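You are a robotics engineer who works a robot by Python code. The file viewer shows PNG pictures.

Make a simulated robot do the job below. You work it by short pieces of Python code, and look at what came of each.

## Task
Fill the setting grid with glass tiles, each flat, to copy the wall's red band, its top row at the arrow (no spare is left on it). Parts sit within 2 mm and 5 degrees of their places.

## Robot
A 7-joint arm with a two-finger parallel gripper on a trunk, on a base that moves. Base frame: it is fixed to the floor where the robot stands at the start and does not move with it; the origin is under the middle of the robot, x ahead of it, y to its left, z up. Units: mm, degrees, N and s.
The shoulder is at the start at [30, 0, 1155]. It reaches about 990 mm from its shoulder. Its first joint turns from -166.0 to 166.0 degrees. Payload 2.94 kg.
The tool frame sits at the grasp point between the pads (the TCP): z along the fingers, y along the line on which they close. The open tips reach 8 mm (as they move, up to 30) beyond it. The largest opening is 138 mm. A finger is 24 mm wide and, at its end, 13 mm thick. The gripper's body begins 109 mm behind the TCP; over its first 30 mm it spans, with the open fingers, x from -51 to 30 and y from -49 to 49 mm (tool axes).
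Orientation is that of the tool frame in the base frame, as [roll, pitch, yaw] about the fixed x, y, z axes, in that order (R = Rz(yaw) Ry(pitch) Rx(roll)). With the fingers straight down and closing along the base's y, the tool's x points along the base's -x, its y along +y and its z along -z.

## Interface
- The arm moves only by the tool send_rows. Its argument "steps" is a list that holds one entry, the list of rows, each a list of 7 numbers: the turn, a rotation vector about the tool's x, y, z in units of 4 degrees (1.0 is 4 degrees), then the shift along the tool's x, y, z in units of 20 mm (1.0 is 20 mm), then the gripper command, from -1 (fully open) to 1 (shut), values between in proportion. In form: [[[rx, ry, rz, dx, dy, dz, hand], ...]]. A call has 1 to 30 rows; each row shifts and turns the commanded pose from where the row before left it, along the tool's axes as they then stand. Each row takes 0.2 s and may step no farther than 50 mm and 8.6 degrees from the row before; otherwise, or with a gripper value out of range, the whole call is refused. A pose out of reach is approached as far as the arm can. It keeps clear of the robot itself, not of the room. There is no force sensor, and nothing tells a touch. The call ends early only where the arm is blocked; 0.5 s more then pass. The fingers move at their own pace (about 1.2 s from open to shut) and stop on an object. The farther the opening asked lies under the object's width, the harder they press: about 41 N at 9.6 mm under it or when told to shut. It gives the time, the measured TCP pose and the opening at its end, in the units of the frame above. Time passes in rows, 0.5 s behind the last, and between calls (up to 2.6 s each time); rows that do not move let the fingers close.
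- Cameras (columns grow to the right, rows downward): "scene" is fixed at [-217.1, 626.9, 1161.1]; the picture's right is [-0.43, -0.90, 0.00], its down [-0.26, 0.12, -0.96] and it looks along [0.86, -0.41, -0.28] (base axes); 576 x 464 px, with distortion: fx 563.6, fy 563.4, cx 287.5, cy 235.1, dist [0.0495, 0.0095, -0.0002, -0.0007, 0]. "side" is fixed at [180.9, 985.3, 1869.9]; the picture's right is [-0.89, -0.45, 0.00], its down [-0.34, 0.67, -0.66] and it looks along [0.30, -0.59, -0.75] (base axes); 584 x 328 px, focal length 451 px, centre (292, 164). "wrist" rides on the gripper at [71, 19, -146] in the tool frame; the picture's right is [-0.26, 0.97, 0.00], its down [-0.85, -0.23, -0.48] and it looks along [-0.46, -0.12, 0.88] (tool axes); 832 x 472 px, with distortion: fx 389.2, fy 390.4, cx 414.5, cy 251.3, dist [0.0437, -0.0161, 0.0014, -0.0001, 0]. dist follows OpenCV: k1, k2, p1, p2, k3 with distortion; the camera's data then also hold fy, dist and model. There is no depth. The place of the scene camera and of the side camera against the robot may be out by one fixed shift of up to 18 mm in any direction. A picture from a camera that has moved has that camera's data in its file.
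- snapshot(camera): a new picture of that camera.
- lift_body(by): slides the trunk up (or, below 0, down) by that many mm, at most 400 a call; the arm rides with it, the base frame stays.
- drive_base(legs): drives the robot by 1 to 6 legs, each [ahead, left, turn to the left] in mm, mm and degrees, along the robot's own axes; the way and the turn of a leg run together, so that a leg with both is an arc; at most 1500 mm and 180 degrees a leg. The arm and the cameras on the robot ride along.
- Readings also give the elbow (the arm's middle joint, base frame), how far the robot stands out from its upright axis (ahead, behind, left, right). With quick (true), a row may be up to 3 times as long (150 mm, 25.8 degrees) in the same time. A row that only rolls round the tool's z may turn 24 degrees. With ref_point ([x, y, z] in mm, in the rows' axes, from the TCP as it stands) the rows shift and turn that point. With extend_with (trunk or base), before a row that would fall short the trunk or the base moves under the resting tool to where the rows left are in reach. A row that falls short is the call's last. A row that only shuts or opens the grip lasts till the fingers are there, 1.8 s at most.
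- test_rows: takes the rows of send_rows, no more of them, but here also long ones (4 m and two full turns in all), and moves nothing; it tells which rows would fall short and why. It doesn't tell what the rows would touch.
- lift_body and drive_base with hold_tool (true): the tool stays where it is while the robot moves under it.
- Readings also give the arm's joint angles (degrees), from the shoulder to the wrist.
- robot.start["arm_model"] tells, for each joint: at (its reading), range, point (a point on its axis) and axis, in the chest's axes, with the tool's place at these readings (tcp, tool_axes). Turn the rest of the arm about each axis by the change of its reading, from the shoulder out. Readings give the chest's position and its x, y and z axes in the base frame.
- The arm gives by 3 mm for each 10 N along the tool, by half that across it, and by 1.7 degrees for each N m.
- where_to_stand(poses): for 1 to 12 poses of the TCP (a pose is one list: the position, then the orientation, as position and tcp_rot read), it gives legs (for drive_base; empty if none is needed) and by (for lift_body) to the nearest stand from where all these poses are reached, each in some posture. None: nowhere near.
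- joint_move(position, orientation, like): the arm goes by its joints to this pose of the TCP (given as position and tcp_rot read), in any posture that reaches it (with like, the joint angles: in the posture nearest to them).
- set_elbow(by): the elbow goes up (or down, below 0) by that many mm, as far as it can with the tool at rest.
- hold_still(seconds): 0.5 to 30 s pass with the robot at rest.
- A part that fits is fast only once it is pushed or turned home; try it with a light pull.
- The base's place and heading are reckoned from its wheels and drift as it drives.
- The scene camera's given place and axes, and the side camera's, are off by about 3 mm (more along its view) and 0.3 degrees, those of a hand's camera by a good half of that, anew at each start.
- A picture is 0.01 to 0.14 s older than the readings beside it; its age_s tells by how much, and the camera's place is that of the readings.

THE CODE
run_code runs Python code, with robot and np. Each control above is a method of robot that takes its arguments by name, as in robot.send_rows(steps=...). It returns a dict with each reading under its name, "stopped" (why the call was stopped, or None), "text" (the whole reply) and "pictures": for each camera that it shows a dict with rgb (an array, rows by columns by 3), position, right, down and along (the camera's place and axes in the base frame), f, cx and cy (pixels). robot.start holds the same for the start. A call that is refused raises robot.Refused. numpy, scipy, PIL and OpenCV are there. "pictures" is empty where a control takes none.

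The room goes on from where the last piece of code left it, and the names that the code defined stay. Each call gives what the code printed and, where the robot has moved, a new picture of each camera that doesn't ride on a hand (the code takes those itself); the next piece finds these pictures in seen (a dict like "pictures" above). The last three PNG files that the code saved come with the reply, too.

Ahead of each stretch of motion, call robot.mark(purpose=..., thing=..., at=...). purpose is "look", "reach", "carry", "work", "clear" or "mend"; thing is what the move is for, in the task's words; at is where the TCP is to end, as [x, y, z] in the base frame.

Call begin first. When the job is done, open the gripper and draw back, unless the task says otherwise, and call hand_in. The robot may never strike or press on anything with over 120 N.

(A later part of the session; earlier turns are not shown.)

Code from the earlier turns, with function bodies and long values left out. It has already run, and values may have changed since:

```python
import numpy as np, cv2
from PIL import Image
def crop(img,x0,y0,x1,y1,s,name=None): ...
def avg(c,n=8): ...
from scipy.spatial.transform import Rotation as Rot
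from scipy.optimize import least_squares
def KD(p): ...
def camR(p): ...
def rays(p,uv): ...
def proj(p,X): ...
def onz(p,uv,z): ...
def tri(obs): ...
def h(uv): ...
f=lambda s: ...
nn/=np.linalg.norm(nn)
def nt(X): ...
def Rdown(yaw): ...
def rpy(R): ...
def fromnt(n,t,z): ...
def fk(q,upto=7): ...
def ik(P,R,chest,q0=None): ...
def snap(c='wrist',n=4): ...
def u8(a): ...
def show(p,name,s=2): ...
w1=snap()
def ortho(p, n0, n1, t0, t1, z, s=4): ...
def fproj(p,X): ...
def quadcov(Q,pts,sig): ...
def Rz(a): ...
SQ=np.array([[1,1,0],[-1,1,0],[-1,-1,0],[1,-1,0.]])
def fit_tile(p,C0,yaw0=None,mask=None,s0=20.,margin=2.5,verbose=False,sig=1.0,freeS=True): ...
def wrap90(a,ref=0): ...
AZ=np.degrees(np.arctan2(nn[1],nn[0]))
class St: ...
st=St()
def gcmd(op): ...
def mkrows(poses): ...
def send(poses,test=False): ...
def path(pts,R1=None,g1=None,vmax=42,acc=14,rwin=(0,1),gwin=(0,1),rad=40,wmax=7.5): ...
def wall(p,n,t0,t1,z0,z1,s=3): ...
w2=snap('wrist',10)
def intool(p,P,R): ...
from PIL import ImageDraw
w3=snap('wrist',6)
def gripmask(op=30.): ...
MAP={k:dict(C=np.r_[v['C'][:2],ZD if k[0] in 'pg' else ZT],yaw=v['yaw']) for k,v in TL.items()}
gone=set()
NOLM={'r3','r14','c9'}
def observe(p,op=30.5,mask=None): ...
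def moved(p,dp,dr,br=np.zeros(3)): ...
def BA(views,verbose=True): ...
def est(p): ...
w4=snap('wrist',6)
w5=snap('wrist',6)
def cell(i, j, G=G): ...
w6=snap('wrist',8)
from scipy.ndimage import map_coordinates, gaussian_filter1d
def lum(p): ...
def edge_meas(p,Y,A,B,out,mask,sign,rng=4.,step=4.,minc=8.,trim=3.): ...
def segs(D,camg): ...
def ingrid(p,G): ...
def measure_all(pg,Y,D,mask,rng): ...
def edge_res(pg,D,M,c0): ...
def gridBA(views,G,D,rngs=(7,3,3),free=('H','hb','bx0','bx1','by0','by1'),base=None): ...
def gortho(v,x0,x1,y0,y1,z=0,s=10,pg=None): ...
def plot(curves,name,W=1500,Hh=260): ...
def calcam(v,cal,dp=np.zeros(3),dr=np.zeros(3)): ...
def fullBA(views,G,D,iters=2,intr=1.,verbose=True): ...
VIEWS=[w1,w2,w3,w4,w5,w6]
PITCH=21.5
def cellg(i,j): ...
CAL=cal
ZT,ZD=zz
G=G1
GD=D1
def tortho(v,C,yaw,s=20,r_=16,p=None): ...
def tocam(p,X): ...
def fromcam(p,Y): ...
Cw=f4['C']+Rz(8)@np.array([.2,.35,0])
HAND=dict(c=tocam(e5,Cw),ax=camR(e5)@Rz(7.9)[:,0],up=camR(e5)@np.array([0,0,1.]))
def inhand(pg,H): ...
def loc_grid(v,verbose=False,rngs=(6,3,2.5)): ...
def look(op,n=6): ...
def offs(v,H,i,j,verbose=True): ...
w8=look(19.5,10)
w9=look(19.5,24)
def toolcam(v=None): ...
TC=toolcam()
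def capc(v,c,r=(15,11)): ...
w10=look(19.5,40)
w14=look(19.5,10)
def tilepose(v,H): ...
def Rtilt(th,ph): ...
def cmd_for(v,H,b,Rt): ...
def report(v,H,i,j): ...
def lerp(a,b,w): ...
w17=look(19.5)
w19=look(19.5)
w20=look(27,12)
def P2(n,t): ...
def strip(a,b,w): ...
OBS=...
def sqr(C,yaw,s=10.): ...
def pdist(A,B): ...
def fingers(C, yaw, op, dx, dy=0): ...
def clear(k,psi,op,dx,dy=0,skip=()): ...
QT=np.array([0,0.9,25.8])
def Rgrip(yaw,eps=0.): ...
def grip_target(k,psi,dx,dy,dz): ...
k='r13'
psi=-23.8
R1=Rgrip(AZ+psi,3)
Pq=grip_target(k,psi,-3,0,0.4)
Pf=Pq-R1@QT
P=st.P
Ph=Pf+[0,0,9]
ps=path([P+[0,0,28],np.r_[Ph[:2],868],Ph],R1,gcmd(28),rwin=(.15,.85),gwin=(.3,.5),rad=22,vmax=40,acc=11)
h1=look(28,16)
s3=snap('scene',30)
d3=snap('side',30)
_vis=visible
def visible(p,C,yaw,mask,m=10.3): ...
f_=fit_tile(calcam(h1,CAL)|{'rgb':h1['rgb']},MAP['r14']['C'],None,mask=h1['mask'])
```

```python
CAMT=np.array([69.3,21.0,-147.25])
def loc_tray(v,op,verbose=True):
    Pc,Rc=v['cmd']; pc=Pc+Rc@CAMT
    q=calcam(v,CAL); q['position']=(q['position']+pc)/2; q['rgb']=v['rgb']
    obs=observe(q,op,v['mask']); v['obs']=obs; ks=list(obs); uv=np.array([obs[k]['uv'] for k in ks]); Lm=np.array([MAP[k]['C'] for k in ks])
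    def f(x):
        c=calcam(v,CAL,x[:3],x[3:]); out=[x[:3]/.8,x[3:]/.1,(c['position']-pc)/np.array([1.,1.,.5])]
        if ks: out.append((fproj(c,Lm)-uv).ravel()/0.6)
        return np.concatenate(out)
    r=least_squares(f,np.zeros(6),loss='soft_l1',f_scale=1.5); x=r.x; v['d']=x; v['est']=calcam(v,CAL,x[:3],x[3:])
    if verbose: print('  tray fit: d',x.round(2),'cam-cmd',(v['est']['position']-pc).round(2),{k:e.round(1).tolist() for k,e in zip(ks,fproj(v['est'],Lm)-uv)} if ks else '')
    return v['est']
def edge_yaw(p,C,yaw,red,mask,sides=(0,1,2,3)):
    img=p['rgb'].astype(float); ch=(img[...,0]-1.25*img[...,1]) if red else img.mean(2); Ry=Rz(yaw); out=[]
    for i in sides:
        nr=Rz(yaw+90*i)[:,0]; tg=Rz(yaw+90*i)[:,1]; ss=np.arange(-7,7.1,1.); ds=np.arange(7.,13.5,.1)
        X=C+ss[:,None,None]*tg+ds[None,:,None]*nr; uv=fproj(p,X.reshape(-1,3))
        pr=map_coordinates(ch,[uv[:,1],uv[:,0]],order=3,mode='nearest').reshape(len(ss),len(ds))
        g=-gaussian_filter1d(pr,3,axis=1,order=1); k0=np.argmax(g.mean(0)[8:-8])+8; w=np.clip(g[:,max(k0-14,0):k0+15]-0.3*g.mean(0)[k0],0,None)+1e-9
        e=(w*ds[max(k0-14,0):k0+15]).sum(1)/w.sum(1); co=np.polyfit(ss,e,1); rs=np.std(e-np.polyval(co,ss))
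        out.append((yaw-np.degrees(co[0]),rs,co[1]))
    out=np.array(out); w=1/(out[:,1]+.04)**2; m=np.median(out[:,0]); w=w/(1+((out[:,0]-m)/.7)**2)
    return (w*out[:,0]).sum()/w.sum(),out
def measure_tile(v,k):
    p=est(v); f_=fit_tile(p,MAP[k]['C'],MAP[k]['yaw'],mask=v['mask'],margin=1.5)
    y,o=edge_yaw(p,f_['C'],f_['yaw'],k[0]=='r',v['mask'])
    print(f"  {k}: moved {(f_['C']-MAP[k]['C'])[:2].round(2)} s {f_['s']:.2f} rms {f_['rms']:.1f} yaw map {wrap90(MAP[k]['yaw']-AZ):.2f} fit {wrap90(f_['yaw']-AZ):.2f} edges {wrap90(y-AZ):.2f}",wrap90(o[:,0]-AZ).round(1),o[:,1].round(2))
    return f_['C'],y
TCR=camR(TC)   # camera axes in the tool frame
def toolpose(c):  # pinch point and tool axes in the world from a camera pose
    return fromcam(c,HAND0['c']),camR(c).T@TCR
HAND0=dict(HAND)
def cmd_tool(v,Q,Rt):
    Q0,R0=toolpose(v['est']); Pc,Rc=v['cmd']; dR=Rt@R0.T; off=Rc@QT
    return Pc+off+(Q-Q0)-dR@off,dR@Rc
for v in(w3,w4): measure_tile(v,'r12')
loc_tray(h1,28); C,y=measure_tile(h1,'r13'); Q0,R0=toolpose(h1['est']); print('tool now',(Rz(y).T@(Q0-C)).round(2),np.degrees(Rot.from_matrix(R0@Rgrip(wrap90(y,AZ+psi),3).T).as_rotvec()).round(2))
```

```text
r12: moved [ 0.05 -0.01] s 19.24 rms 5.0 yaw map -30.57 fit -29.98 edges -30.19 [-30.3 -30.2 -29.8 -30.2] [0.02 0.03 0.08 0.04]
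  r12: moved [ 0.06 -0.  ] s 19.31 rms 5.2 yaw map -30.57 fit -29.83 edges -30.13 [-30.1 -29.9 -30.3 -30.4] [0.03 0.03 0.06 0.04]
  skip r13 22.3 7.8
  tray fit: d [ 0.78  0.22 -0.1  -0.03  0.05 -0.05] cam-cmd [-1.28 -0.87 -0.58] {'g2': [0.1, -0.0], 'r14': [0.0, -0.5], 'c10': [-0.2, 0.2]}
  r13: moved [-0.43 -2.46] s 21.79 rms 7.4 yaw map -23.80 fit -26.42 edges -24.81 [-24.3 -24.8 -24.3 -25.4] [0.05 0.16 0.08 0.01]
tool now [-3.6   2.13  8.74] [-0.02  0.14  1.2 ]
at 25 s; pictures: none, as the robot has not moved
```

```python
def edge_fit(p,C,yaw,red,it=3,sides=(0,1,2,3),span=(-7,7)):
    img=p['rgb'].astype(float); ch=(img[...,0]-1.22*img[...,1]) if red else img[...,:2].mean(2); C=np.array(C,float)
    for n_ in range(it):
        out={}
        for i in sides:
            nr=Rz(yaw+90*i)[:,0]; tg=Rz(yaw+90*i)[:,1]; ss=np.arange(span[0],span[1]+.1,1.); m=4.5 if n_==0 else 3.; ds=np.arange(10-m,10+m,.1)
            uv=fproj(p,(C+ss[:,None,None]*tg+ds[None,:,None]*nr).reshape(-1,3))
            pr=map_coordinates(ch,[uv[:,1],uv[:,0]],order=3,mode='nearest').reshape(len(ss),len(ds))
            g=-gaussian_filter1d(pr,3,axis=1,order=1); gm=g.mean(0); k0=np.argmax(gm[8:-8])+8; sl=slice(max(k0-14,0),k0+15)
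            w=np.clip(g[:,sl]-0.3*g[:,sl].max(1)[:,None],0,None)+1e-9
            e=(w*ds[sl]).sum(1)/w.sum(1); co=np.polyfit(ss,e,1); out[i]=(yaw-np.degrees(co[0]),np.std(e-np.polyval(co,ss)),co[1])
        o=np.array(list(out.values())); w=1/(o[:,1]+.05)**2; w=w/(1+((o[:,0]-np.median(o[:,0]))/.7)**2); y2=(w*o[:,0]).sum()/w.sum()
        d=np.array([(out[0][2]-out[2][2])/2 if 0 in out and 2 in out else 0,(out[1][2]-out[3][2])/2 if 1 in out and 3 in out else 0,0])
        C=C+Rz(yaw)@d; yaw=y2
    return C,yaw,out
def measure_tile(v,k,yaw=None):
    yaw=MAP[k]['yaw'] if yaw is None else yaw
    C,y,o=edge_fit(est(v),MAP[k]['C'],yaw,k[0]=='r')
    print(f"  {k}: moved {(Rz(y).T@(C-MAP[k]['C']))[:2].round(2)} size {o[0][2]+o[2][2]:.2f} x {o[1][2]+o[3][2]:.2f} yaw map {wrap90(MAP[k]['yaw']-AZ):.2f} now {wrap90(y-AZ):.2f}",[round(wrap90(a[0]-AZ),1) for a in o.values()],[round(a[1],2) for a in o.values()])
    return C,y
for v in(w3,w4): measure_tile(v,'r12',8.)
measure_tile(w3,'c8'); measure_tile(w3,'r13'); measure_tile(h1,'c10')
C,y=measure_tile(h1,'r13',AZ+psi)
# held first tile, seen through the camera pose of w5
for v in(w5,w6,w10,w19):
    q=dict(est(w5)); q['rgb']=v['rgb']; C_,y_,o=edge_fit(q,Cw,7.9,True,it=1,sides=(0,2,3),span=(-6,5)); print({i:np.round(a,2).tolist() for i,a in o.items()})
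```

```text
r12: moved [-0.39  0.07] size 20.27 x 19.27 yaw map -30.57 now -30.19 [-30.3, -30.2, -29.8, -30.2] [0.02, 0.03, 0.08, 0.04]
  r12: moved [-0.44  0.06] size 20.27 x 19.24 yaw map -30.57 now -30.15 [-30.1, -29.9, -30.4, -30.4] [0.03, 0.03, 0.06, 0.04]
  c8: moved [0.08 0.05] size 19.37 x 19.33 yaw map -12.54 now -12.48 [-12.2, -12.6, -12.4, -12.8] [0.02, 0.03, 0.02, 0.03]
  r13: moved [0.94 0.33] size 18.05 x 19.33 yaw map -23.80 now -23.59 [-23.6, -23.7, -23.4, -23.5] [0.03, 0.02, 0.08, 0.03]
  c10: moved [-0.01  0.22] size 19.70 x 19.57 yaw map 16.98 now 16.78 [16.3, 16.8, 16.9, 17.4] [0.02, 0.01, 0.06, 0.05]
  r13: moved [-0.75  0.04] size 20.40 x 18.98 yaw map -23.80 now -23.79 [-23.7, -24.5, -24.1, -23.1] [0.02, 0.16, 0.03, 0.04]
{0: [9.19, 0.03, 9.71], 2: [8.47, 0.06, 10.6], 3: [8.07, 0.04, 9.33]}
{0: [9.38, 0.12, 9.82], 2: [8.55, 0.04, 11.01], 3: [8.02, 0.04, 9.27]}
{0: [9.06, 0.12, 9.91], 2: [8.77, 0.03, 10.89], 3: [7.81, 0.04, 9.27]}
{0: [9.12, 0.14, 9.96], 2: [8.0, 0.07, 10.7], 3: [8.27, 0.04, 9.25]}
at 25 s; pictures: none, as the robot has not moved
```

```python
def centre_fix(C,y,o,red):
    far=o[0][2]-9.72; near=-(o[2][2]-(10.6 if red else 9.68))
    return C+Rz(y)[:,0]*((far+near)/2 if abs(far-near)<.7 else far)
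def measure_tile(v,k,yaw):
    C,y,o=edge_fit(est(v),MAP[k]['C'],yaw,k[0]=='r'); C,y,o=edge_fit(est(v),C,y,k[0]=='r',it=1)
    C=centre_fix(C,y,o,k[0]=='r') if k[0]=='r' else C
    print(f"  {k}: moved {(Rz(y).T@(C-MAP[k]['C']))[:2].round(2)} size {o[0][2]+o[2][2]:.2f} x {o[1][2]+o[3][2]:.2f} yaw map {wrap90(MAP[k]['yaw']-AZ):.2f} now {wrap90(y-AZ):.2f}",[round(wrap90(a[0]-AZ),1) for a in o.values()])
    return C,y
def grasp(v,k,psi,dx,dy=0,dz=0.4,eps=0,op=28):
    C,y=measure_tile(v,k,AZ+psi); Q0,R0=toolpose(v['est']); print('  tool now',(Rz(y).T@(Q0-C)).round(2))
    tgt=cmd_tool(v,C+Rz(y)@np.array([dx,dy,dz]),Rgrip(y,eps)); a=(st.P.copy(),st.R.copy())
    ps=[]
    for wl,wz in((.7,.35),(1,.8),(1,1)):
        P,R=lerp(a,tgt,wl); P[2]=a[0][2]+(tgt[0][2]-a[0][2])*wz; ps.append((P,R,st.g))
    ps+=[(tgt[0],tgt[1],st.g),(tgt[0],tgt[1],gcmd(15))]
    send(ps); gone.add(k)
    g=look(19.5,8); loc_tray(g,19.5); return g,C,y
def in_hand(g,C,y,red):
    p=est(g); Q,Rt=toolpose(p); yt=np.degrees(np.arctan2(Rt[0,1]*-1,Rt[1,1]))
    Rw=Rz(yt); d=Rw.T@(C-Q); C0=Q+Rw@np.array([d[0],0,d[2]])
    _,_,o=edge_fit(p,C0,yt,red,it=1,sides=(0,2,3),span=(-6,5)); C1=centre_fix(C0,yt,o,red)
    print('  in hand: pre-grip',d.round(2),'now',(Rw.T@(C1-Q)).round(2),'edges',{i:(round(a[0]-yt,1),round(a[2],2)) for i,a in o.items()})
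    return dict(c=tocam(p,C1),ax=camR(p)@Rw[:,0],up=camR(p)@np.array([0,0,1.]),red=red,dz=-d[2])
g,C,y=grasp(h1,'r13',psi,-3,eps=3); HAND=in_hand(g,C,y,True); TV=[h1]
crop(u8(g['rgb']*1.6),320,130,500,270,6,'a.png')
```

```text
r13: moved [-0.31  0.04] size 20.40 x 18.98 yaw map -23.80 now -23.79 [-23.7, -24.5, -24.1, -23.1]
  tool now [-4.3  -0.11  8.74]
t=26.3 rows=5 nt=[733.2 190.1 827.9] err=[-1.2 -0.7  2.8] rot err=[-0.05  0.23 -0.1 ] op=14.8 q=[-18.5, 59.0, 21.1, 78.3, -27.1, 44.9, 34.5] 
  tray fit: d [ 0.63 -0.44 -1.79  0.03 -0.   -0.04] cam-cmd [-0.65  0.06  1.06] {'g2': [-0.3, 0.0], 'r14': [-0.0, -0.3], 'c10': [0.2, 0.3]}
  in hand: pre-grip [ 2.65 -0.16 -1.87] now [ 2.53 -0.   -1.87] edges {0: (-2.4, 9.82), 2: (-1.2, 10.94), 3: (-0.6, 7.45)}
at 26 s; pictures: scene, side, a.png
```

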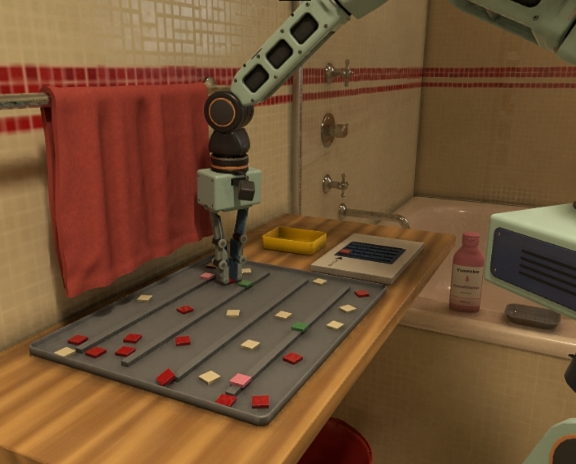

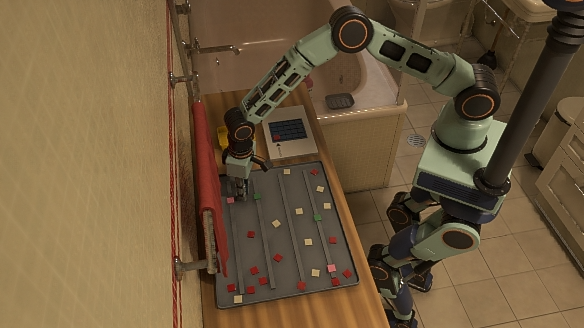

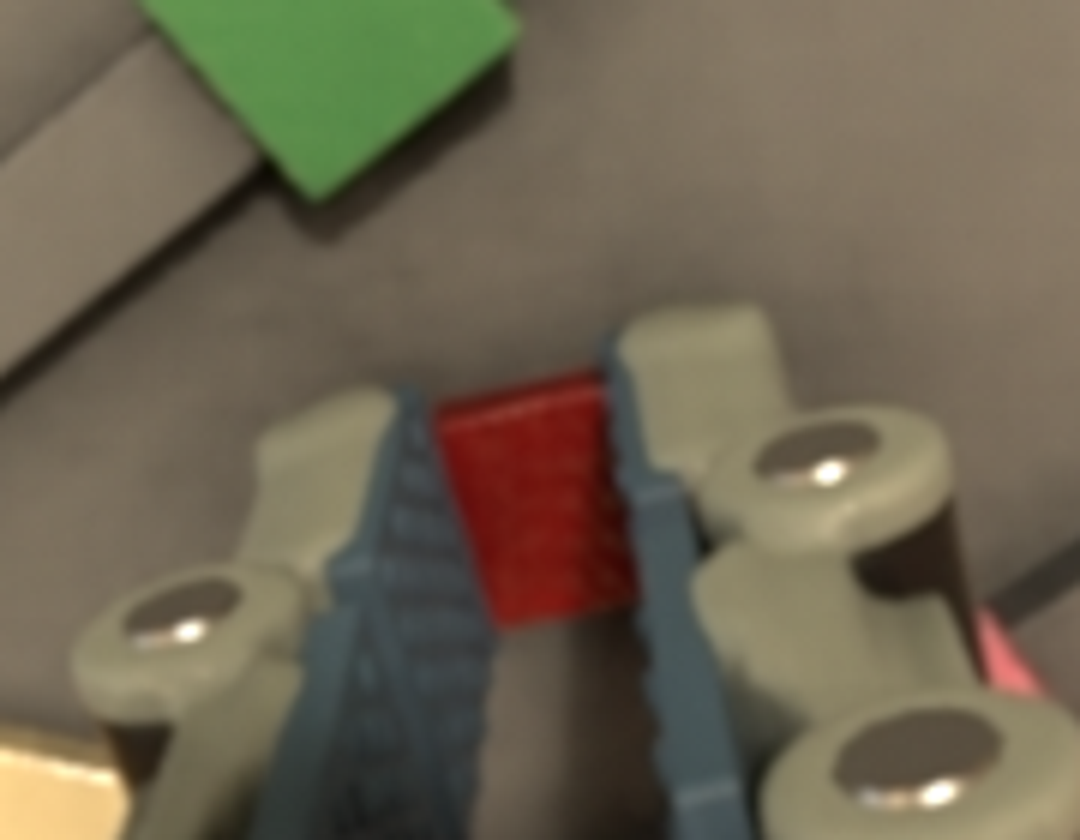

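```python
gone.discard('r13')
def observe(p,op=30.5,mask=None,excl=()):
    mask=gripmask(op) if mask is None else mask; obs={}
    for k,v in MAP.items():
        if k in gone or k in NOLM or k in excl or v['yaw'] is None or not visible(p,v['C'],v['yaw'],mask,10.8): continue
        f_=fit_tile(p,v['C'],v['yaw'],mask=mask,margin=2.)
        if abs(f_['s']-19.6)>.7 or f_['rms']>9: continue
        obs[k]=dict(uv=fproj(p,f_['C'])[0],s=f_['s'],rms=f_['rms'],yaw=f_['yaw'],C=f_['C'])
    p['obs']=obs; return obs
def track(va,vb,pts,r=14):
    """follow tray points from picture va to vb through rectified patches; returns pixel pairs"""
    out=[]
    for X in pts:
        A,_=tortho(va,X,AZ,s=3,r_=r); B,_=tortho(vb,X,AZ,s=3,r_=r)
        ga,gb=[cv2.GaussianBlur(np.log(I[...,1]+5).astype(np.float32),(0,0),1) for I in(A,B)]
        try: cc,Wm=cv2.findTransformECC(ga,gb,np.eye(2,3,dtype=np.float32),cv2.MOTION_TRANSLATION,(3,60,1e-6),None,1)
        except cv2.error: continue
        out.append((X,fproj(est(vb),X+Rz(AZ)@np.array([-Wm[1,2],-Wm[0,2],0])/3)[0],cc))
    return out
pts=[MAP['g2']['C'],MAP['c10']['C'],MAP['r14']['C'],fromnt(614,254,802),fromnt(694,255,802),fromnt(630,313,804),fromnt(589,258,798.3)]
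tr=track(h1,g,pts); print([round(t[2],3) for t in tr])
f=lambda x: np.concatenate([x[3:]/.15]+[(fproj(calcam(g,CAL,x[:3],x[3:]),X)[0]-u)/.15 for X,u,cc in tr if cc>.97])
r=least_squares(f,g['d'],loss='soft_l1'); print(r.x.round(2),r.fun.round(1))
cg=calcam(g,CAL,r.x[:3],r.x[3:]); print('descent',(cg['position']-h1['est']['position']).round(2),'commanded',(g['cmd'][0]-h1['cmd'][0]).round(2),'Q over tile top',toolpose(cg)[0][2]-ZT)
VIEWS=[w1,w2,w3,w4,w5,w6,w20,h1]; h1['grid']=False
observe(est(h1)|{},28); q=est(h1); observe(q,28,excl=('r13',)); h1['obs']=q['obs']; q=est(w20); observe(q,27); w20['obs']=q['obs']; print(w20['obs'].keys(),h1['obs'].keys())
cal2,G2,D2,L2,zz2=fullBA(VIEWS,G,GD,verbose=False)
print('w4 cam over tile top',w4['est']['position'][2]-zz2[0],'w5',w5['est']['position'][2]-zz2[0],'h1',h1['est']['position'][2]-zz2[0],'w20 over plate',w20['pg']['position'][2])
```

```text
code48:16: RuntimeWarning: invalid value encountered in log
  ga,gb=[cv2.GaussianBlur(np.log(I[...,1]+5).astype(np.float32),(0,0),1) for I in(A,B)]
[0.82, 0.921, 0.982, 0.998, 0.811, 0.999]
[ 0.43 -0.43 -1.41 -0.01 -0.02 -0.01] [-0.  -0.1 -0.1 -0.1  0.   0.  -0.2  0.   0.2]
descent [ 1.26  1.55 -6.52] commanded [ 1.16  0.43 -8.34] Q over tile top 2.274697332093865
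dict_keys(['c8', 'c9']) dict_keys(['g2', 'r14', 'c10'])
z [798.02 806.14] cal [ 0.   -0.41 -0.32  0.11  0.02  0.1   0.16  0.95 -0.86 -0.39] sd [1.67 1.67 0.09 0.09 0.14 1.17 1.31 1.44 1.85 0.82 0.82 1.17] cost 140.8
G [550.5 434.1 804.9] -0.89 {'H': 119.3, 'W': 97.9, 'hb': 1.23, 'bx0': -79.1, 'bx1': 79.43, 'by0': -118.25, 'by1': 120.07} [1.28 1.33 1.67 0.14 0.41 0.35 0.16 0.27 0.26 0.43 0.38]
w4 cam over tile top 171.82724630668622 w5 173.11102549018221 h1 178.14479560298298 w20 over plate 181.3348189411679
at 26 s; pictures: none, as the robot has not moved
```

```python
robot.mark(purpose='mend',thing='red tile, gripped anew',at=[float(x) for x in st.P+[0,0,-1]])
P=st.P.copy(); R=st.R
r=send([(P+[0,0,3.5],R,st.g),(P+[0,0,3.5],R,gcmd(28)),(P+[0,0,1.5],R,gcmd(28)),(P+[0,0,-.5],R,gcmd(28)),(P+[0,0,-1.0],R,gcmd(28))])
def loc_track(vb,va,pts,verbose=True):
    Pc,Rc=vb['cmd']; vb['est']=calcam(vb,CAL); vb['est']['position']=va['est']['position']+(Pc+Rc@CAMT)-(va['cmd'][0]+va['cmd'][1]@CAMT)
    x=np.r_[vb['est']['position']-calcam(vb,CAL)['position'],0,0,0]
    for it in range(2):
        tr=track(va,vb,pts)
        f=lambda x: np.concatenate([x[:3]/2,x[3:]/.15]+[(fproj(calcam(vb,CAL,x[:3],x[3:]),X)[0]-u)/.15 for X,u,cc in tr if cc>.97])
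        r=least_squares(f,x,loss='soft_l1'); x=r.x; vb['est']=calcam(vb,CAL,x[:3],x[3:])
    vb['d']=x
    if verbose: print('  track',[round(t[2],2) for t in tr],'d',x.round(2),'moved-commanded',(vb['est']['position']-va['est']['position']-(Pc+Rc@CAMT)+(va['cmd'][0]+va['cmd'][1]@CAMT)).round(2))
CAL=cal2; G=G2; GD=D2; ZT,ZD=zz2
for k in L2: MAP[k]['C']=L2[k].copy()
for k in MAP: MAP[k]['C'][2]=ZD if k[0] in 'pg' else ZT
# re-derive the pinch point with the new calibration
e5=est(w5); C_,y_,o=edge_fit(e5,np.r_[Cw[:2],ZT],7.9,True,it=1,sides=(0,2,3),span=(-6,5)); print(o)
f4=fit_tile(est(w4),MAP['r12']['C'],MAP['r12']['yaw'],mask=gripmask(30),margin=1.5); Cw=f4['C']+Rz(8)@np.array([.2,.35,0])
HAND0=dict(c=tocam(e5,Cw),ax=camR(e5)@Rz(8.0)[:,0],up=camR(e5)@np.array([0,0,1.])); TCR=camR(e5)@Rdown(8.0); print(HAND0)
h2=look(28,8); loc_track(h2,h1,pts); C,y=measure_tile(h2,'r13',AZ+psi); print('tool now',(Rz(y).T@(toolpose(h2['est'])[0]-C)).round(2))
crop(u8(h2['rgb']*1.6),320,130,500,270,6,'a.png')
```

```text
t=27.7 rows=5 nt=[733.5 190.1 823.7] err=[-1.  -0.5 -0.4] rot err=[-0.05  0.23 -0.1 ] op=28.1 q=[-18.5, 59.2, 20.9, 78.4, -27.1, 44.6, 34.5] 
{0: (9.278615803895654, 0.03051961629140027, 9.882306745129576), 2: (8.616470205153897, 0.05005684609559407, 10.444067841833037), 3: (8.05828249283765, 0.03236892118597448, 10.121982552882628)}
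{'c': array([ -2.50665327, -18.75408192, 186.69779783]), 'ax': array([0.26314851, 0.8472176 , 0.46149237]), 'up': array([ 0.0087125 ,  0.4762453 , -0.87926931])}
  track [1.0, 1.0, 0.94, 0.99, 0.74] d [-0.13 -0.21  0.34 -0.05  0.01 -0.1 ] moved-commanded [0.92 0.01 0.04]
  r13: moved [-0.39  2.42] size 20.70 x 19.66 yaw map -23.80 now -26.29 [-27.1, -25.1, -25.4, -26.6]
tool now [-2.75 -3.41 -0.71]
at 28 s; pictures: scene, side, a.png
```

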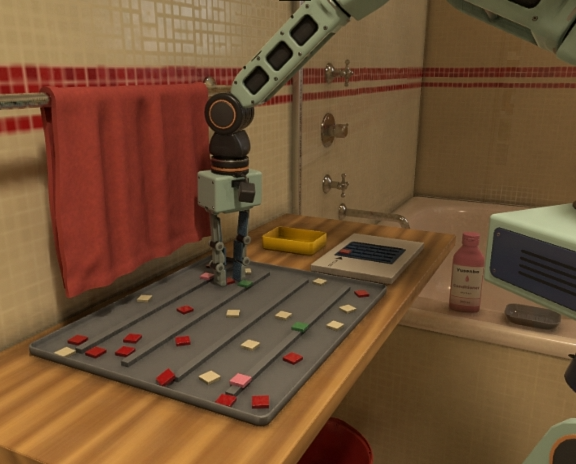

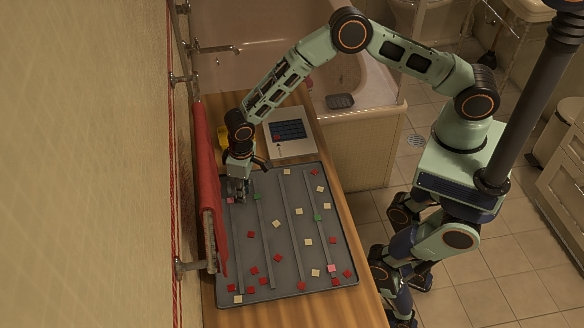

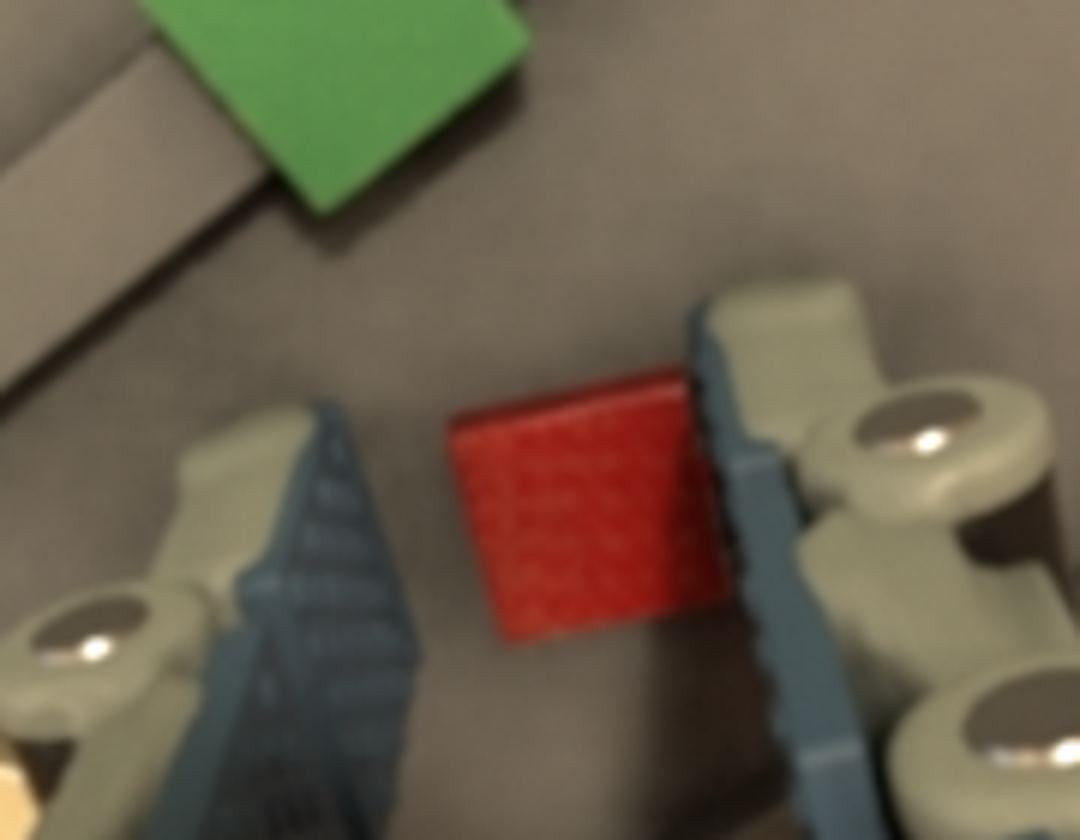

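```python
tgt=cmd_tool(h2,C+Rz(y)@np.array([-3,0,-.45]),Rgrip(y+.2,3)); a=(st.P.copy(),st.R.copy())
r=send([(*lerp(a,tgt,.6),st.g),(*tgt,st.g),(*tgt,st.g),(*tgt,gcmd(15))])
gone.add('r13'); g=look(19.5,8); loc_track(g,h2,pts); HAND=in_hand(g,C,y,True)
crop(u8(g['rgb']*1.6),320,130,500,270,6,'a.png')
```

```text
t=29.0 rows=4 nt=[734.1 187.8 823.3] err=[-0.9 -1.6 -1.1] rot err=[-0.39 -0.15  0.22] op=19.6 q=[-19.5, 59.0, 20.1, 78.4, -26.9, 44.3, 36.8] 
  track [0.97, 1.0, 0.96, 0.9, 0.8] d [-0.26 -0.03  0.82 -0.    0.    0.05] moved-commanded [-0.23  0.14 -0.15]
  in hand: pre-grip [2.56 0.87 0.17] now [2.58 0.   0.17] edges {0: (-1.1, 9.97), 2: (0.4, 10.8), 3: (0.2, 9.5)}
at 29 s; pictures: scene, side, a.png
```

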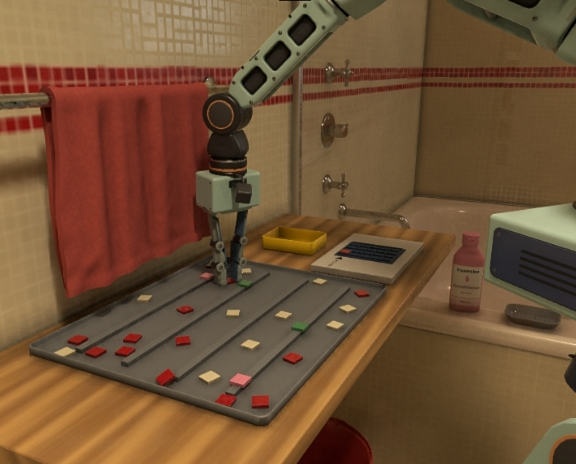

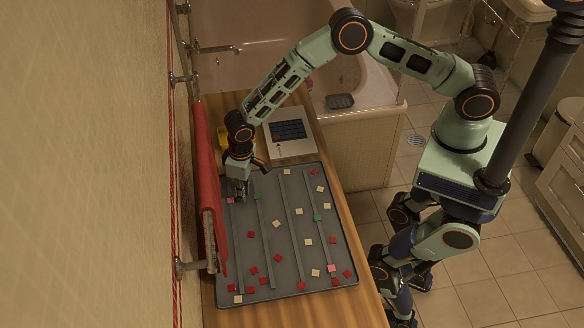

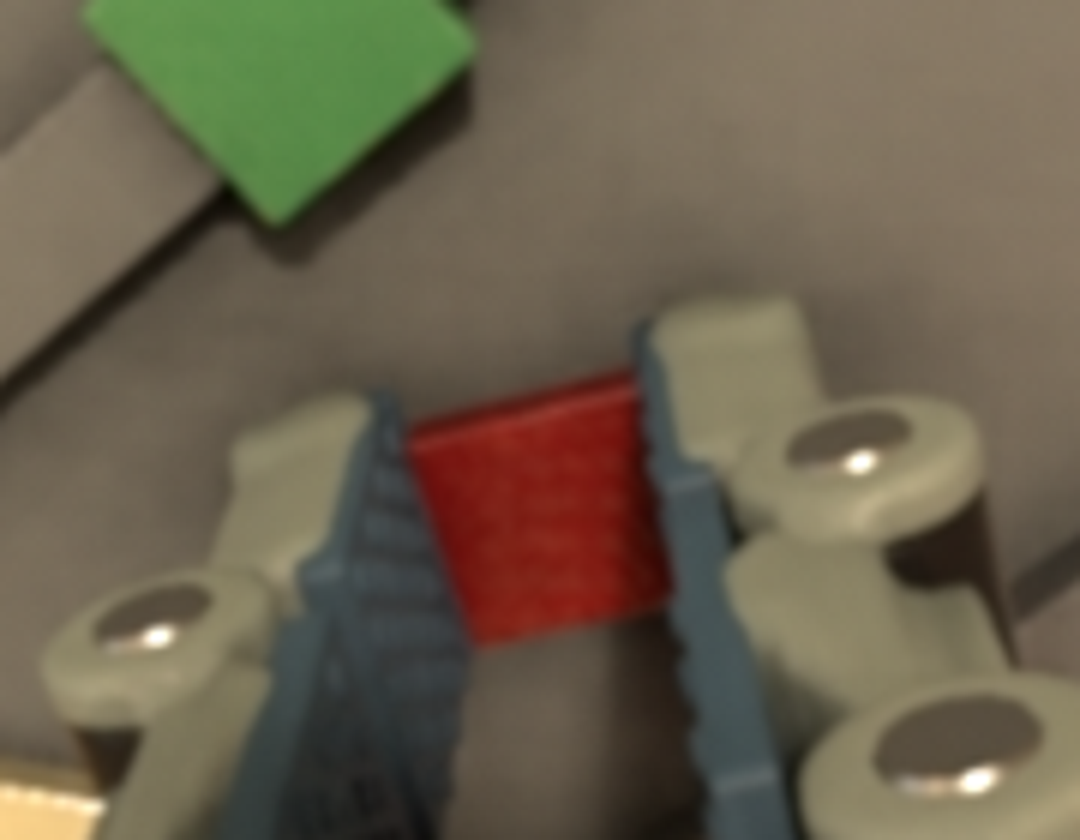

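```python
for v in(w8,w10,w14,w19): report(v,HAND0,0,0)
def carry_to(i,j,H,aim,hz,via=None,ztr=864):
    Rg=Rz(G['yaw']); Rc=np.c_[H['ax'],np.cross(H['up'],H['ax']),H['up']]   # tile axes in the camera frame
    Rt=Rg@Rc.T@TCR                                                         # tool axes that put the tile square and level
    top=G['C']+Rg@(cellg(i,j)+[aim[0],aim[1],hz+4]); ct=TCR.T@(H['c']-HAND0['c'])
    P1=top-Rt@(QT+ct); robot.mark(purpose='carry',thing=('red' if H['red'] else 'cream')+f' tile to row {i+1}, cell {j+1} of the setting grid',at=[float(x) for x in P1-[0,0,hz-4]])
    P=st.P; pts=[np.r_[P[:2],ztr-6]]+(via or [])+[np.r_[P1[:2],ztr],P1]
    return send(path(pts,Rt,rwin=(.15,.85),rad=22,vmax=42,acc=12))
r=carry_to(0,3,HAND,(-.7,0),9.)
v=look(19.5,16); report(v,HAND,0,3); loc_grid(v,True); p2v=v; show(v,'a.png')
def gview(v,name,z=3.,s=10,box=(-64,64,-53,53)):
    o,xs,ys=gortho(v,*box,z=z,s=s); im=Image.fromarray(u8(255*np.clip((o-5)/150,0,1)**.75)); d=ImageDraw.Draw(im)
    for x in np.arange(-2.5,3)*PITCH:
        for y in np.arange(-2,3)*PITCH:
            u,w=(box[3]-y)*s,(box[1]-x)*s; d.line([u-6,w,u+6,w],fill='yellow'); d.line([u,w-6,u,w+6],fill='yellow')
    if name: im.save(name)
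    return im
gview(v,'b.png',s=24,box=(22,62,8,52))
for vv in(w20,v):
    q=dict(vv); q.update(loc_grid(vv)); C_,y_,o=edge_fit(q,cellg(0,0)+[0,0,5.],0,True); print(q['position'].round(1),(C_-cellg(0,0)).round(2),round(y_,2),{i:np.round(a,2).tolist() for i,a in o.items()})
```

```text
bottom centre off [-0.43 -0.42  3.42] yaw -0.07 tilt [ 0.03 -0.24]
  bottom centre off [-0.13 -0.08  3.42] yaw -0.05 tilt [ 0.06 -0.24]
  bottom centre off [-0.77 -0.42  3.43] yaw -0.05 tilt [ 0.09 -0.2 ]
  bottom centre off [-0.78  0.24  3.54] yaw 0.40 tilt [-0.17 -0.05]
t=32.1 rows=12 nt=[586.5 466.8 844.4] err=[-1.9 -0.5  0.9] rot err=[-0.24  0.06 -0.13] op=19.6 q=[19.9, 55.1, 29.2, 87.2, -33.0, 43.4, -15.4] 
  bottom centre off [-2.81 -1.19  7.67] yaw 0.02 tilt [0.   0.18]
  d [ 0.43 -1.06 -0.05  0.36  0.21  0.12] {'g+x': (13, -0.2, 0.25), 'g+y': (21, -0.11, 0.09), 'g-y': (19, -0.03, 0.06), 'b+x': (30, 0.36, 0.32), 'b+y': (21, 0.23, 0.25), 'b-y': (35, -0.06, 0.16)}
[-27.2  52.3 181.2] [-0.49  0.16  5.  ] -0.12 {0: [0.04, 0.09, 10.19], 1: [0.5, 0.16, 9.83], 2: [-0.14, 0.04, 10.2], 3: [-0.2, 0.02, 9.83]}
[-41.6 -12.7 180.4] [-0.48  0.21  5.  ] 0.29 {0: [0.13, 0.03, 10.2], 1: [0.68, 0.02, 9.99], 2: [-0.05, 0.04, 10.2], 3: [0.37, 0.05, 9.99]}
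at 32 s; pictures: scene, side, a.png, b.png
```

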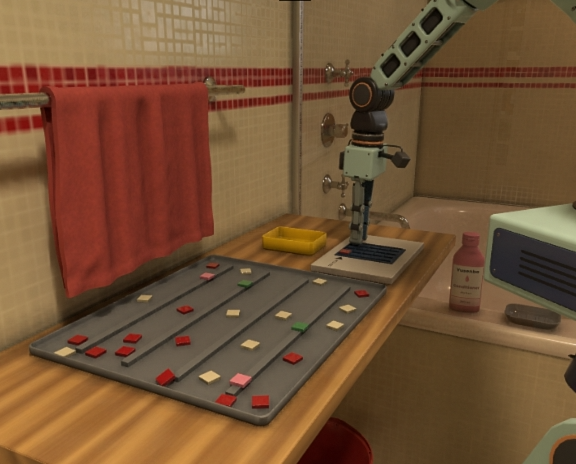

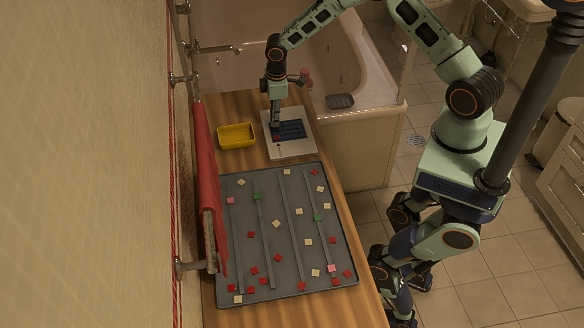

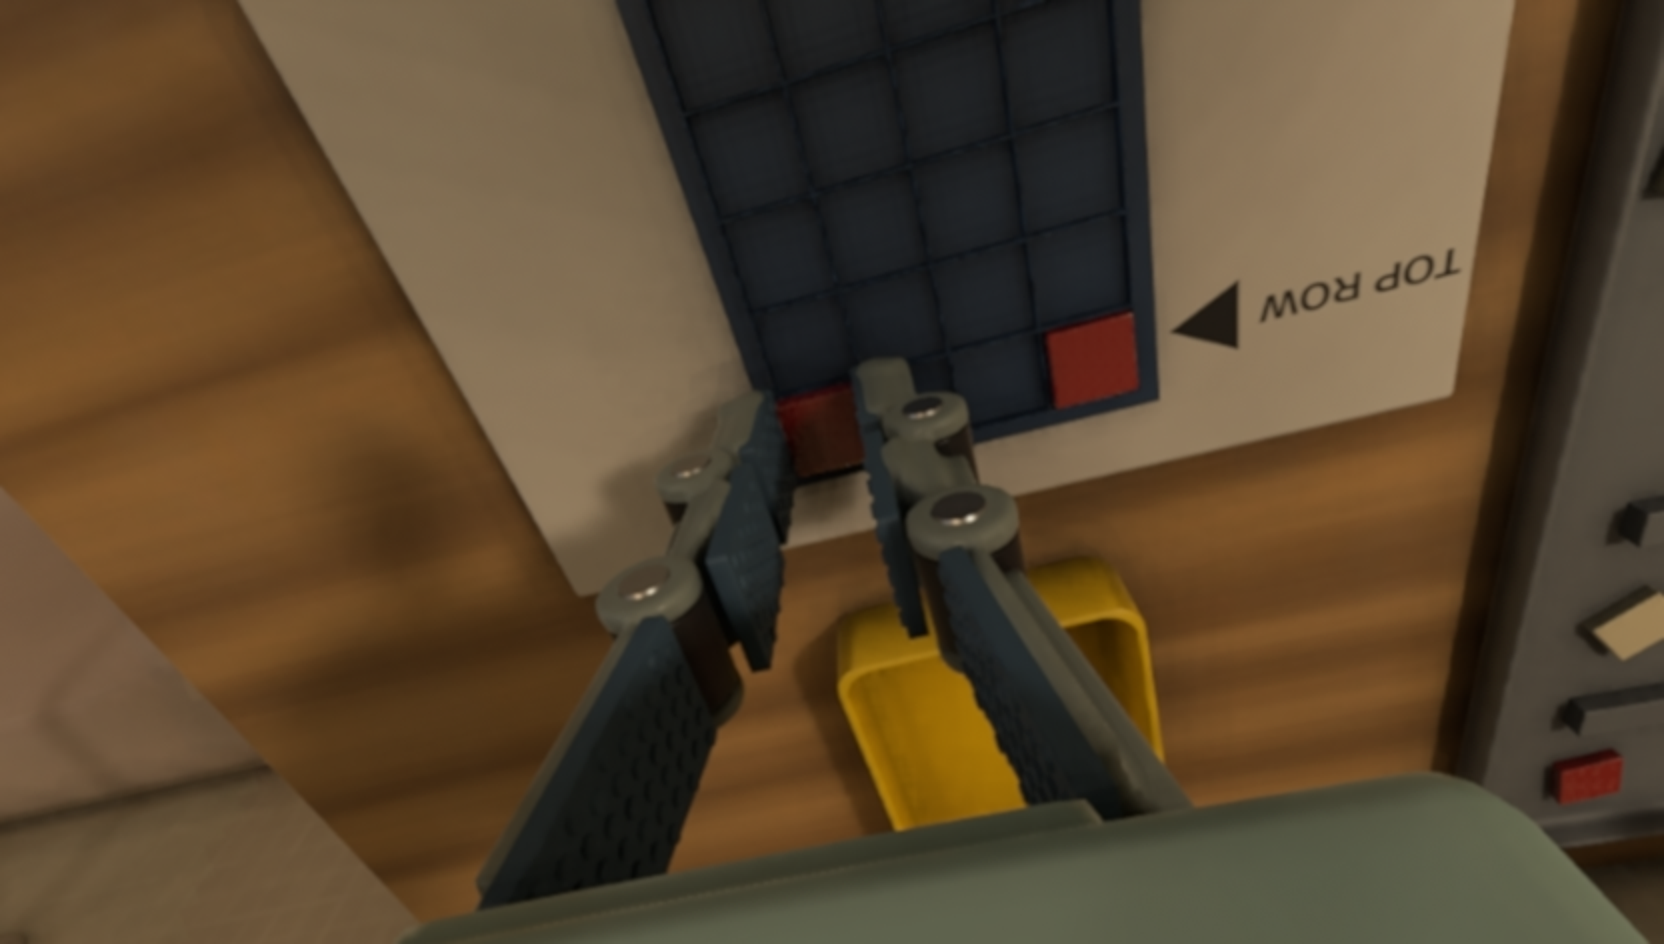

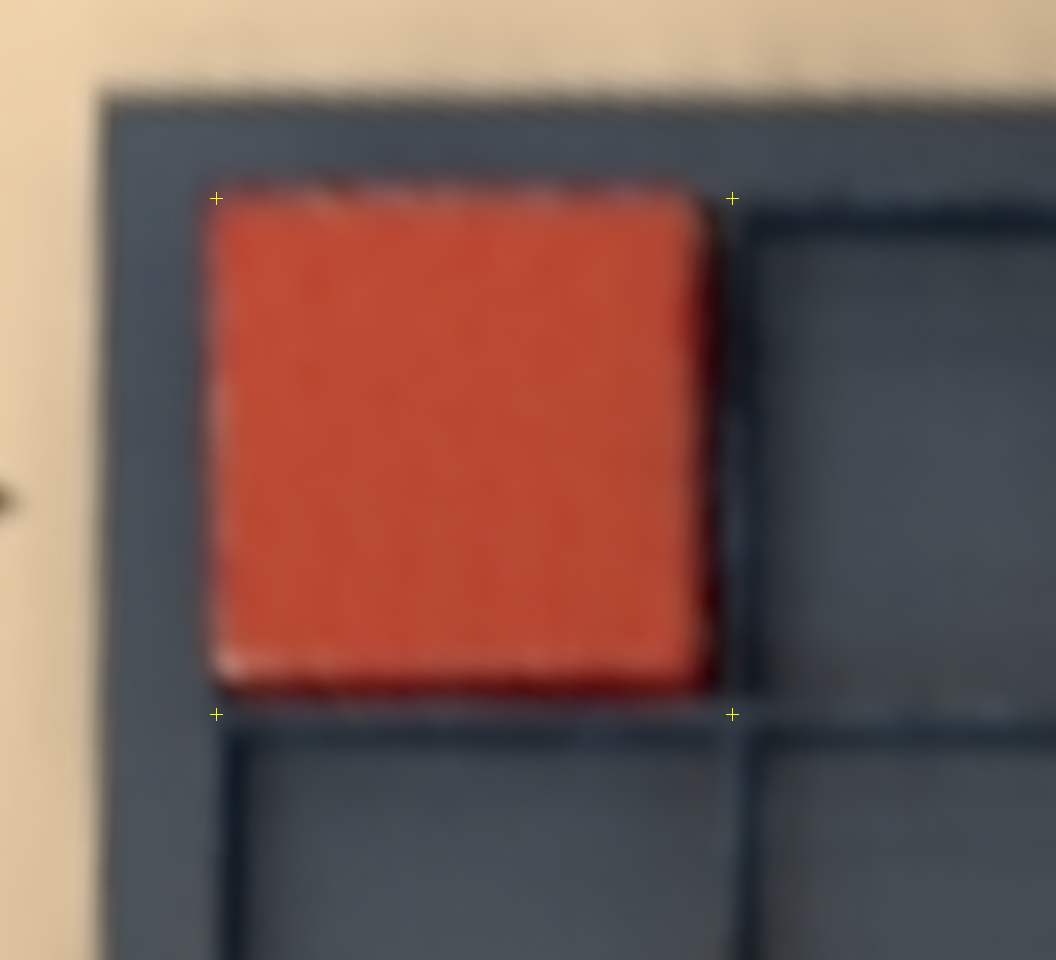

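```python
def loc_grid(v,verbose=False,rngs=(6,3,2.5)):
    x=np.zeros(6); Y=lum(v)
    cam=lambda x: ingrid(calcam(v,CAL,x[:3],x[3:]),G)
    for rng in rngs:
        c=cam(x); M=measure_all(c,Y,GD,v['mask'],rng); c0=c['position']
        def f(x): return np.concatenate([x[:3]/1.2,x[3:]/.1]+[e/(0.35 if m[0]<4 else 1.8) for m,e in zip(M,edge_res(cam(x),GD,M,c0))])
        r=least_squares(f,x,loss='soft_l1',f_scale=1.); x=r.x
    v['pg']=cam(x); v['d']=x; v['est']=calcam(v,CAL,x[:3],x[3:]); v['grid']=True
    if verbose: print('  d',x.round(2),{segs(GD,c0)[m[0]][0]:(len(e),round(e.mean(),2),round(e.std(),2)) for m,e in zip(M,edge_res(v['pg'],GD,M,c0))})
    return v['pg']
def tipz(v):
    Q,Rt=toolpose(v['pg']); return min((Q+Rt@np.array([x,y,0]))[2] for x in(-11,11) for y in(-20,20))
for vv in(w8,w10,w14,w19,w17): report(vv,HAND0,0,0); print('    tip level',round(tipz(vv),2))
loc_grid(w10,True); loc_grid(v,True); report(v,HAND,0,3); print(tipz(v))
for vv in(w20,v):
    q=dict(vv); q.update(loc_grid(vv)); C_,y_,o=edge_fit(q,cellg(0,0)+[0,0,5.6],0,True); print(q['position'].round(1),(C_-cellg(0,0)).round(2),round(y_,2),{i:np.round(a,2).tolist() for i,a in o.items()})
```

```text
bottom centre off [-0.44 -0.49  3.23] yaw -0.08 tilt [ 0.02 -0.26]
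    tip level 7.14
  bottom centre off [-0.12 -0.16  3.26] yaw -0.07 tilt [ 0.04 -0.23]
    tip level 7.17
  bottom centre off [-0.78 -0.49  3.23] yaw -0.06 tilt [ 0.07 -0.22]
    tip level 7.14
  bottom centre off [-0.78  0.18  3.35] yaw 0.38 tilt [-0.2  -0.06]
    tip level 7.29
  bottom centre off [0.13 0.85 5.14] yaw -0.18 tilt [3.86 3.33]
    tip level 7.23
  d [-0.4  -0.25  0.63 -0.02 -0.05  0.13] {'g+x': (8, -0.19, 0.05), 'g-x': (4, -0.14, 0.06), 'g+y': (17, -0.0, 0.08), 'g-y': (29, 0.0, 0.05), 'b+x': (29, 0.38, 0.27), 'b+y': (24, 0.48, 0.2), 'b-y': (32, 0.37, 0.1)}
  d [ 0.03 -0.76 -0.07  0.26  0.11  0.1 ] {'g+x': (13, -0.04, 0.2), 'g+y': (21, -0.04, 0.09), 'g-y': (19, 0.0, 0.06), 'b+x': (30, 0.6, 0.22), 'b+y': (21, 0.73, 0.28), 'b-y': (35, -0.3, 0.17)}
  bottom centre off [-2.9  -1.15  7.73] yaw 0.00 tilt [0.02 0.04]
10.804615971452778
[-27.1  52.4 181. ] [-0.79  0.19  5.6 ] -0.11 {0: [0.13, 0.09, 10.16], 1: [0.48, 0.16, 9.78], 2: [-0.15, 0.04, 10.16], 3: [-0.21, 0.02, 9.78]}
[-41.7 -12.2 180.3] [-0.88  0.05  5.6 ] 0.31 {0: [0.19, 0.03, 10.16], 1: [0.67, 0.02, 9.94], 2: [-0.02, 0.04, 10.16], 3: [0.35, 0.05, 9.94]}
at 32 s; pictures: none, as the robot has not moved
```

```python
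TIPC=7.17; AIM=np.array([-.4,-.1]); PL=[]
def step_to(v,H,i,j,dtip,frac=((.75,.4),(1,1)),aim=None):
    """move so that the tile is over the aim and the fingertips are dtip above the rib tops"""
    b,Rt=tilepose(v,H); aim=AIM if aim is None else aim
    b1=cellg(i,j)+[aim[0],aim[1],b[2]-(tipz(v)-TIPC-dtip)]
    tgt=cmd_for(v,H,b1,np.eye(3)); a=(st.P.copy(),st.R.copy()); ps=[]
    for wl,wz in frac:
        P,R=lerp(a,tgt,wl); P[2]=a[0][2]+(tgt[0][2]-a[0][2])*wz; ps.append((P,R,st.g))
    send(ps); v2=look(19.5,8); e,Rt=report(v2,H,i,j); print('    tips over ribs',round(tipz(v2)-TIPC,2))
    PL.append((i,j,Rz(G['yaw']).T@(tgt[0]-a[0]),tilepose(v2,H)[0]-b)); return v2,e
v,e=step_to(v,HAND,0,3,1.6)
```

```text
t=32.8 rows=2 nt=[589.3 465.6 842.2] err=[-1.9 -0.2  0.7] rot err=[ 0.   -0.03 -0.02] op=19.6 q=[19.5, 55.5, 29.1, 86.8, -33.0, 43.4, -15.2] 
  bottom centre off [0.22 0.42 5.37] yaw -0.00 tilt [0.01 0.22]
    tips over ribs 1.33
at 33 s; pictures: scene, side
```

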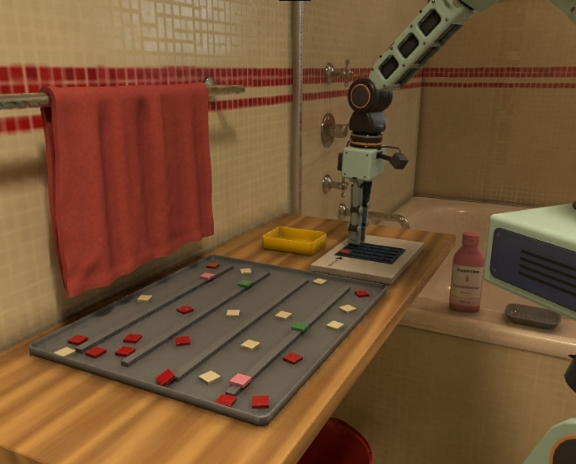

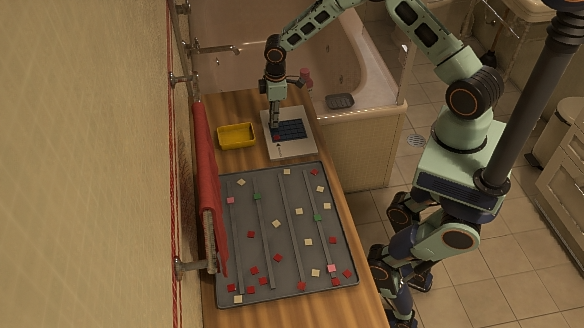

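```python
v,e=step_to(v,HAND,0,3,-0.15,frac=((1.5,.1),(1.3,.5),(1.2,1)))
crop(u8(v['rgb']*2.6),340,150,480,260,8,'b.png')
```

```text
t=33.6 rows=3 nt=[590.3 468.  841.3] err=[ 0.7 -0.5  1.3] rot err=[-0.38 -0.08 -0.05] op=19.6 q=[18.9, 55.4, 28.5, 86.9, -33.5, 43.0, -14.6] 
  bottom centre off [ 0.05 -1.03  3.85] yaw 0.02 tilt [-0.16 -0.51]
    tips over ribs -0.4
at 34 s; pictures: scene, side, b.png
```

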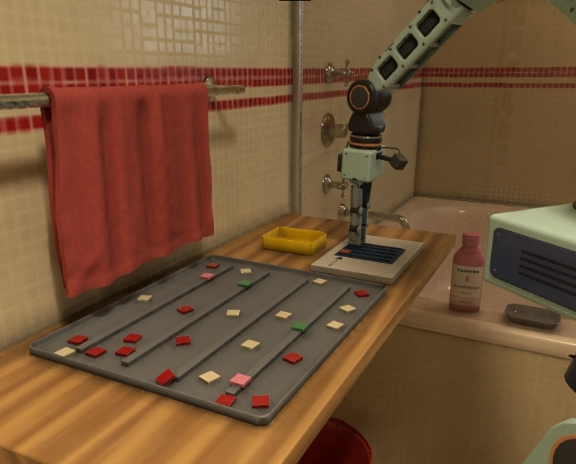

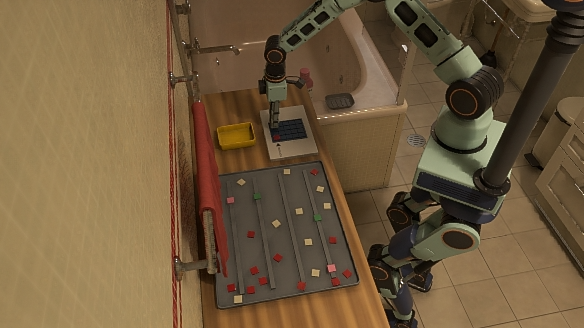

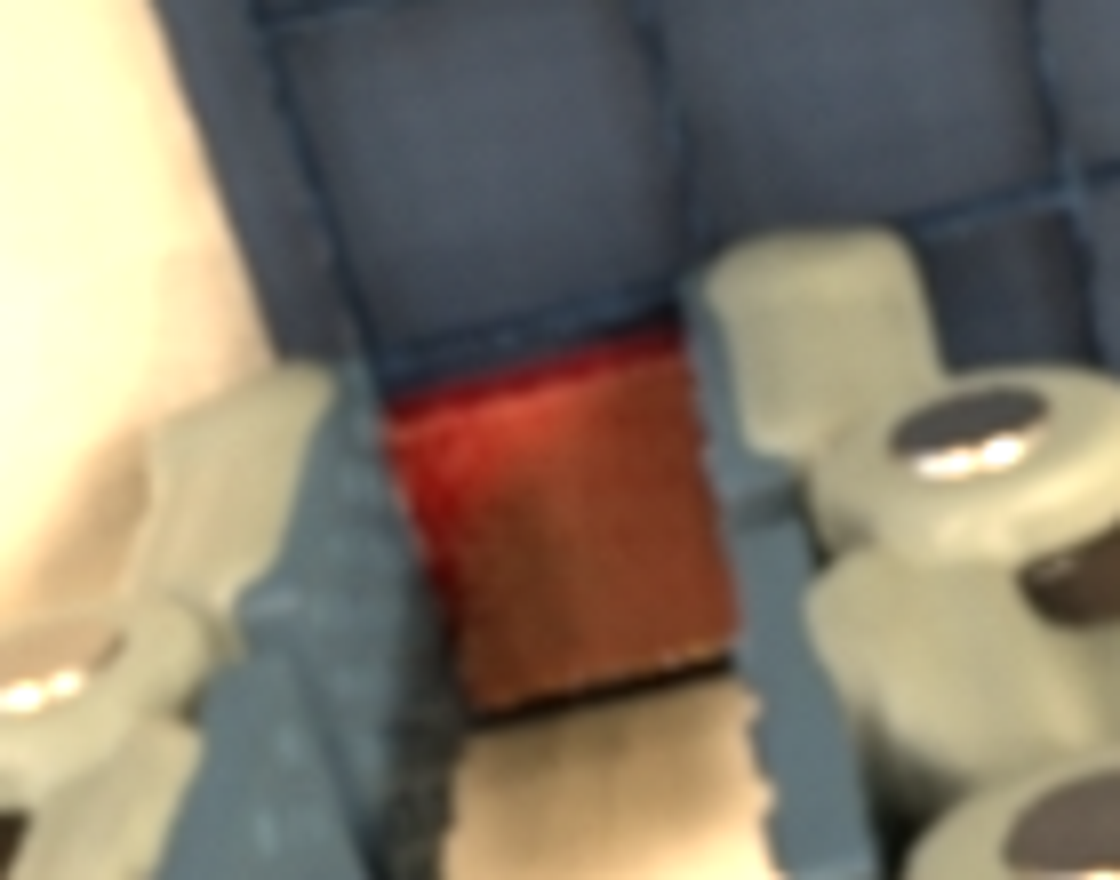

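```python
v=look(19.5,24); report(v,HAND,0,3); loc_grid(v,True)
gview(v,'a.png',s=26,box=(20,62,-53,-11))
```

```text
bottom centre off [ 0.05 -1.03  3.85] yaw 0.02 tilt [-0.15 -0.51]
  d [-0.48 -0.76 -1.81  0.24  0.12  0.07] {'g+x': (13, -0.06, 0.15), 'g+y': (20, -0.05, 0.07), 'g-y': (19, -0.01, 0.05), 'b+x': (29, 0.64, 0.22), 'b+y': (20, 0.72, 0.24), 'b-y': (36, -0.18, 0.16)}
at 34 s; pictures: a.png
```

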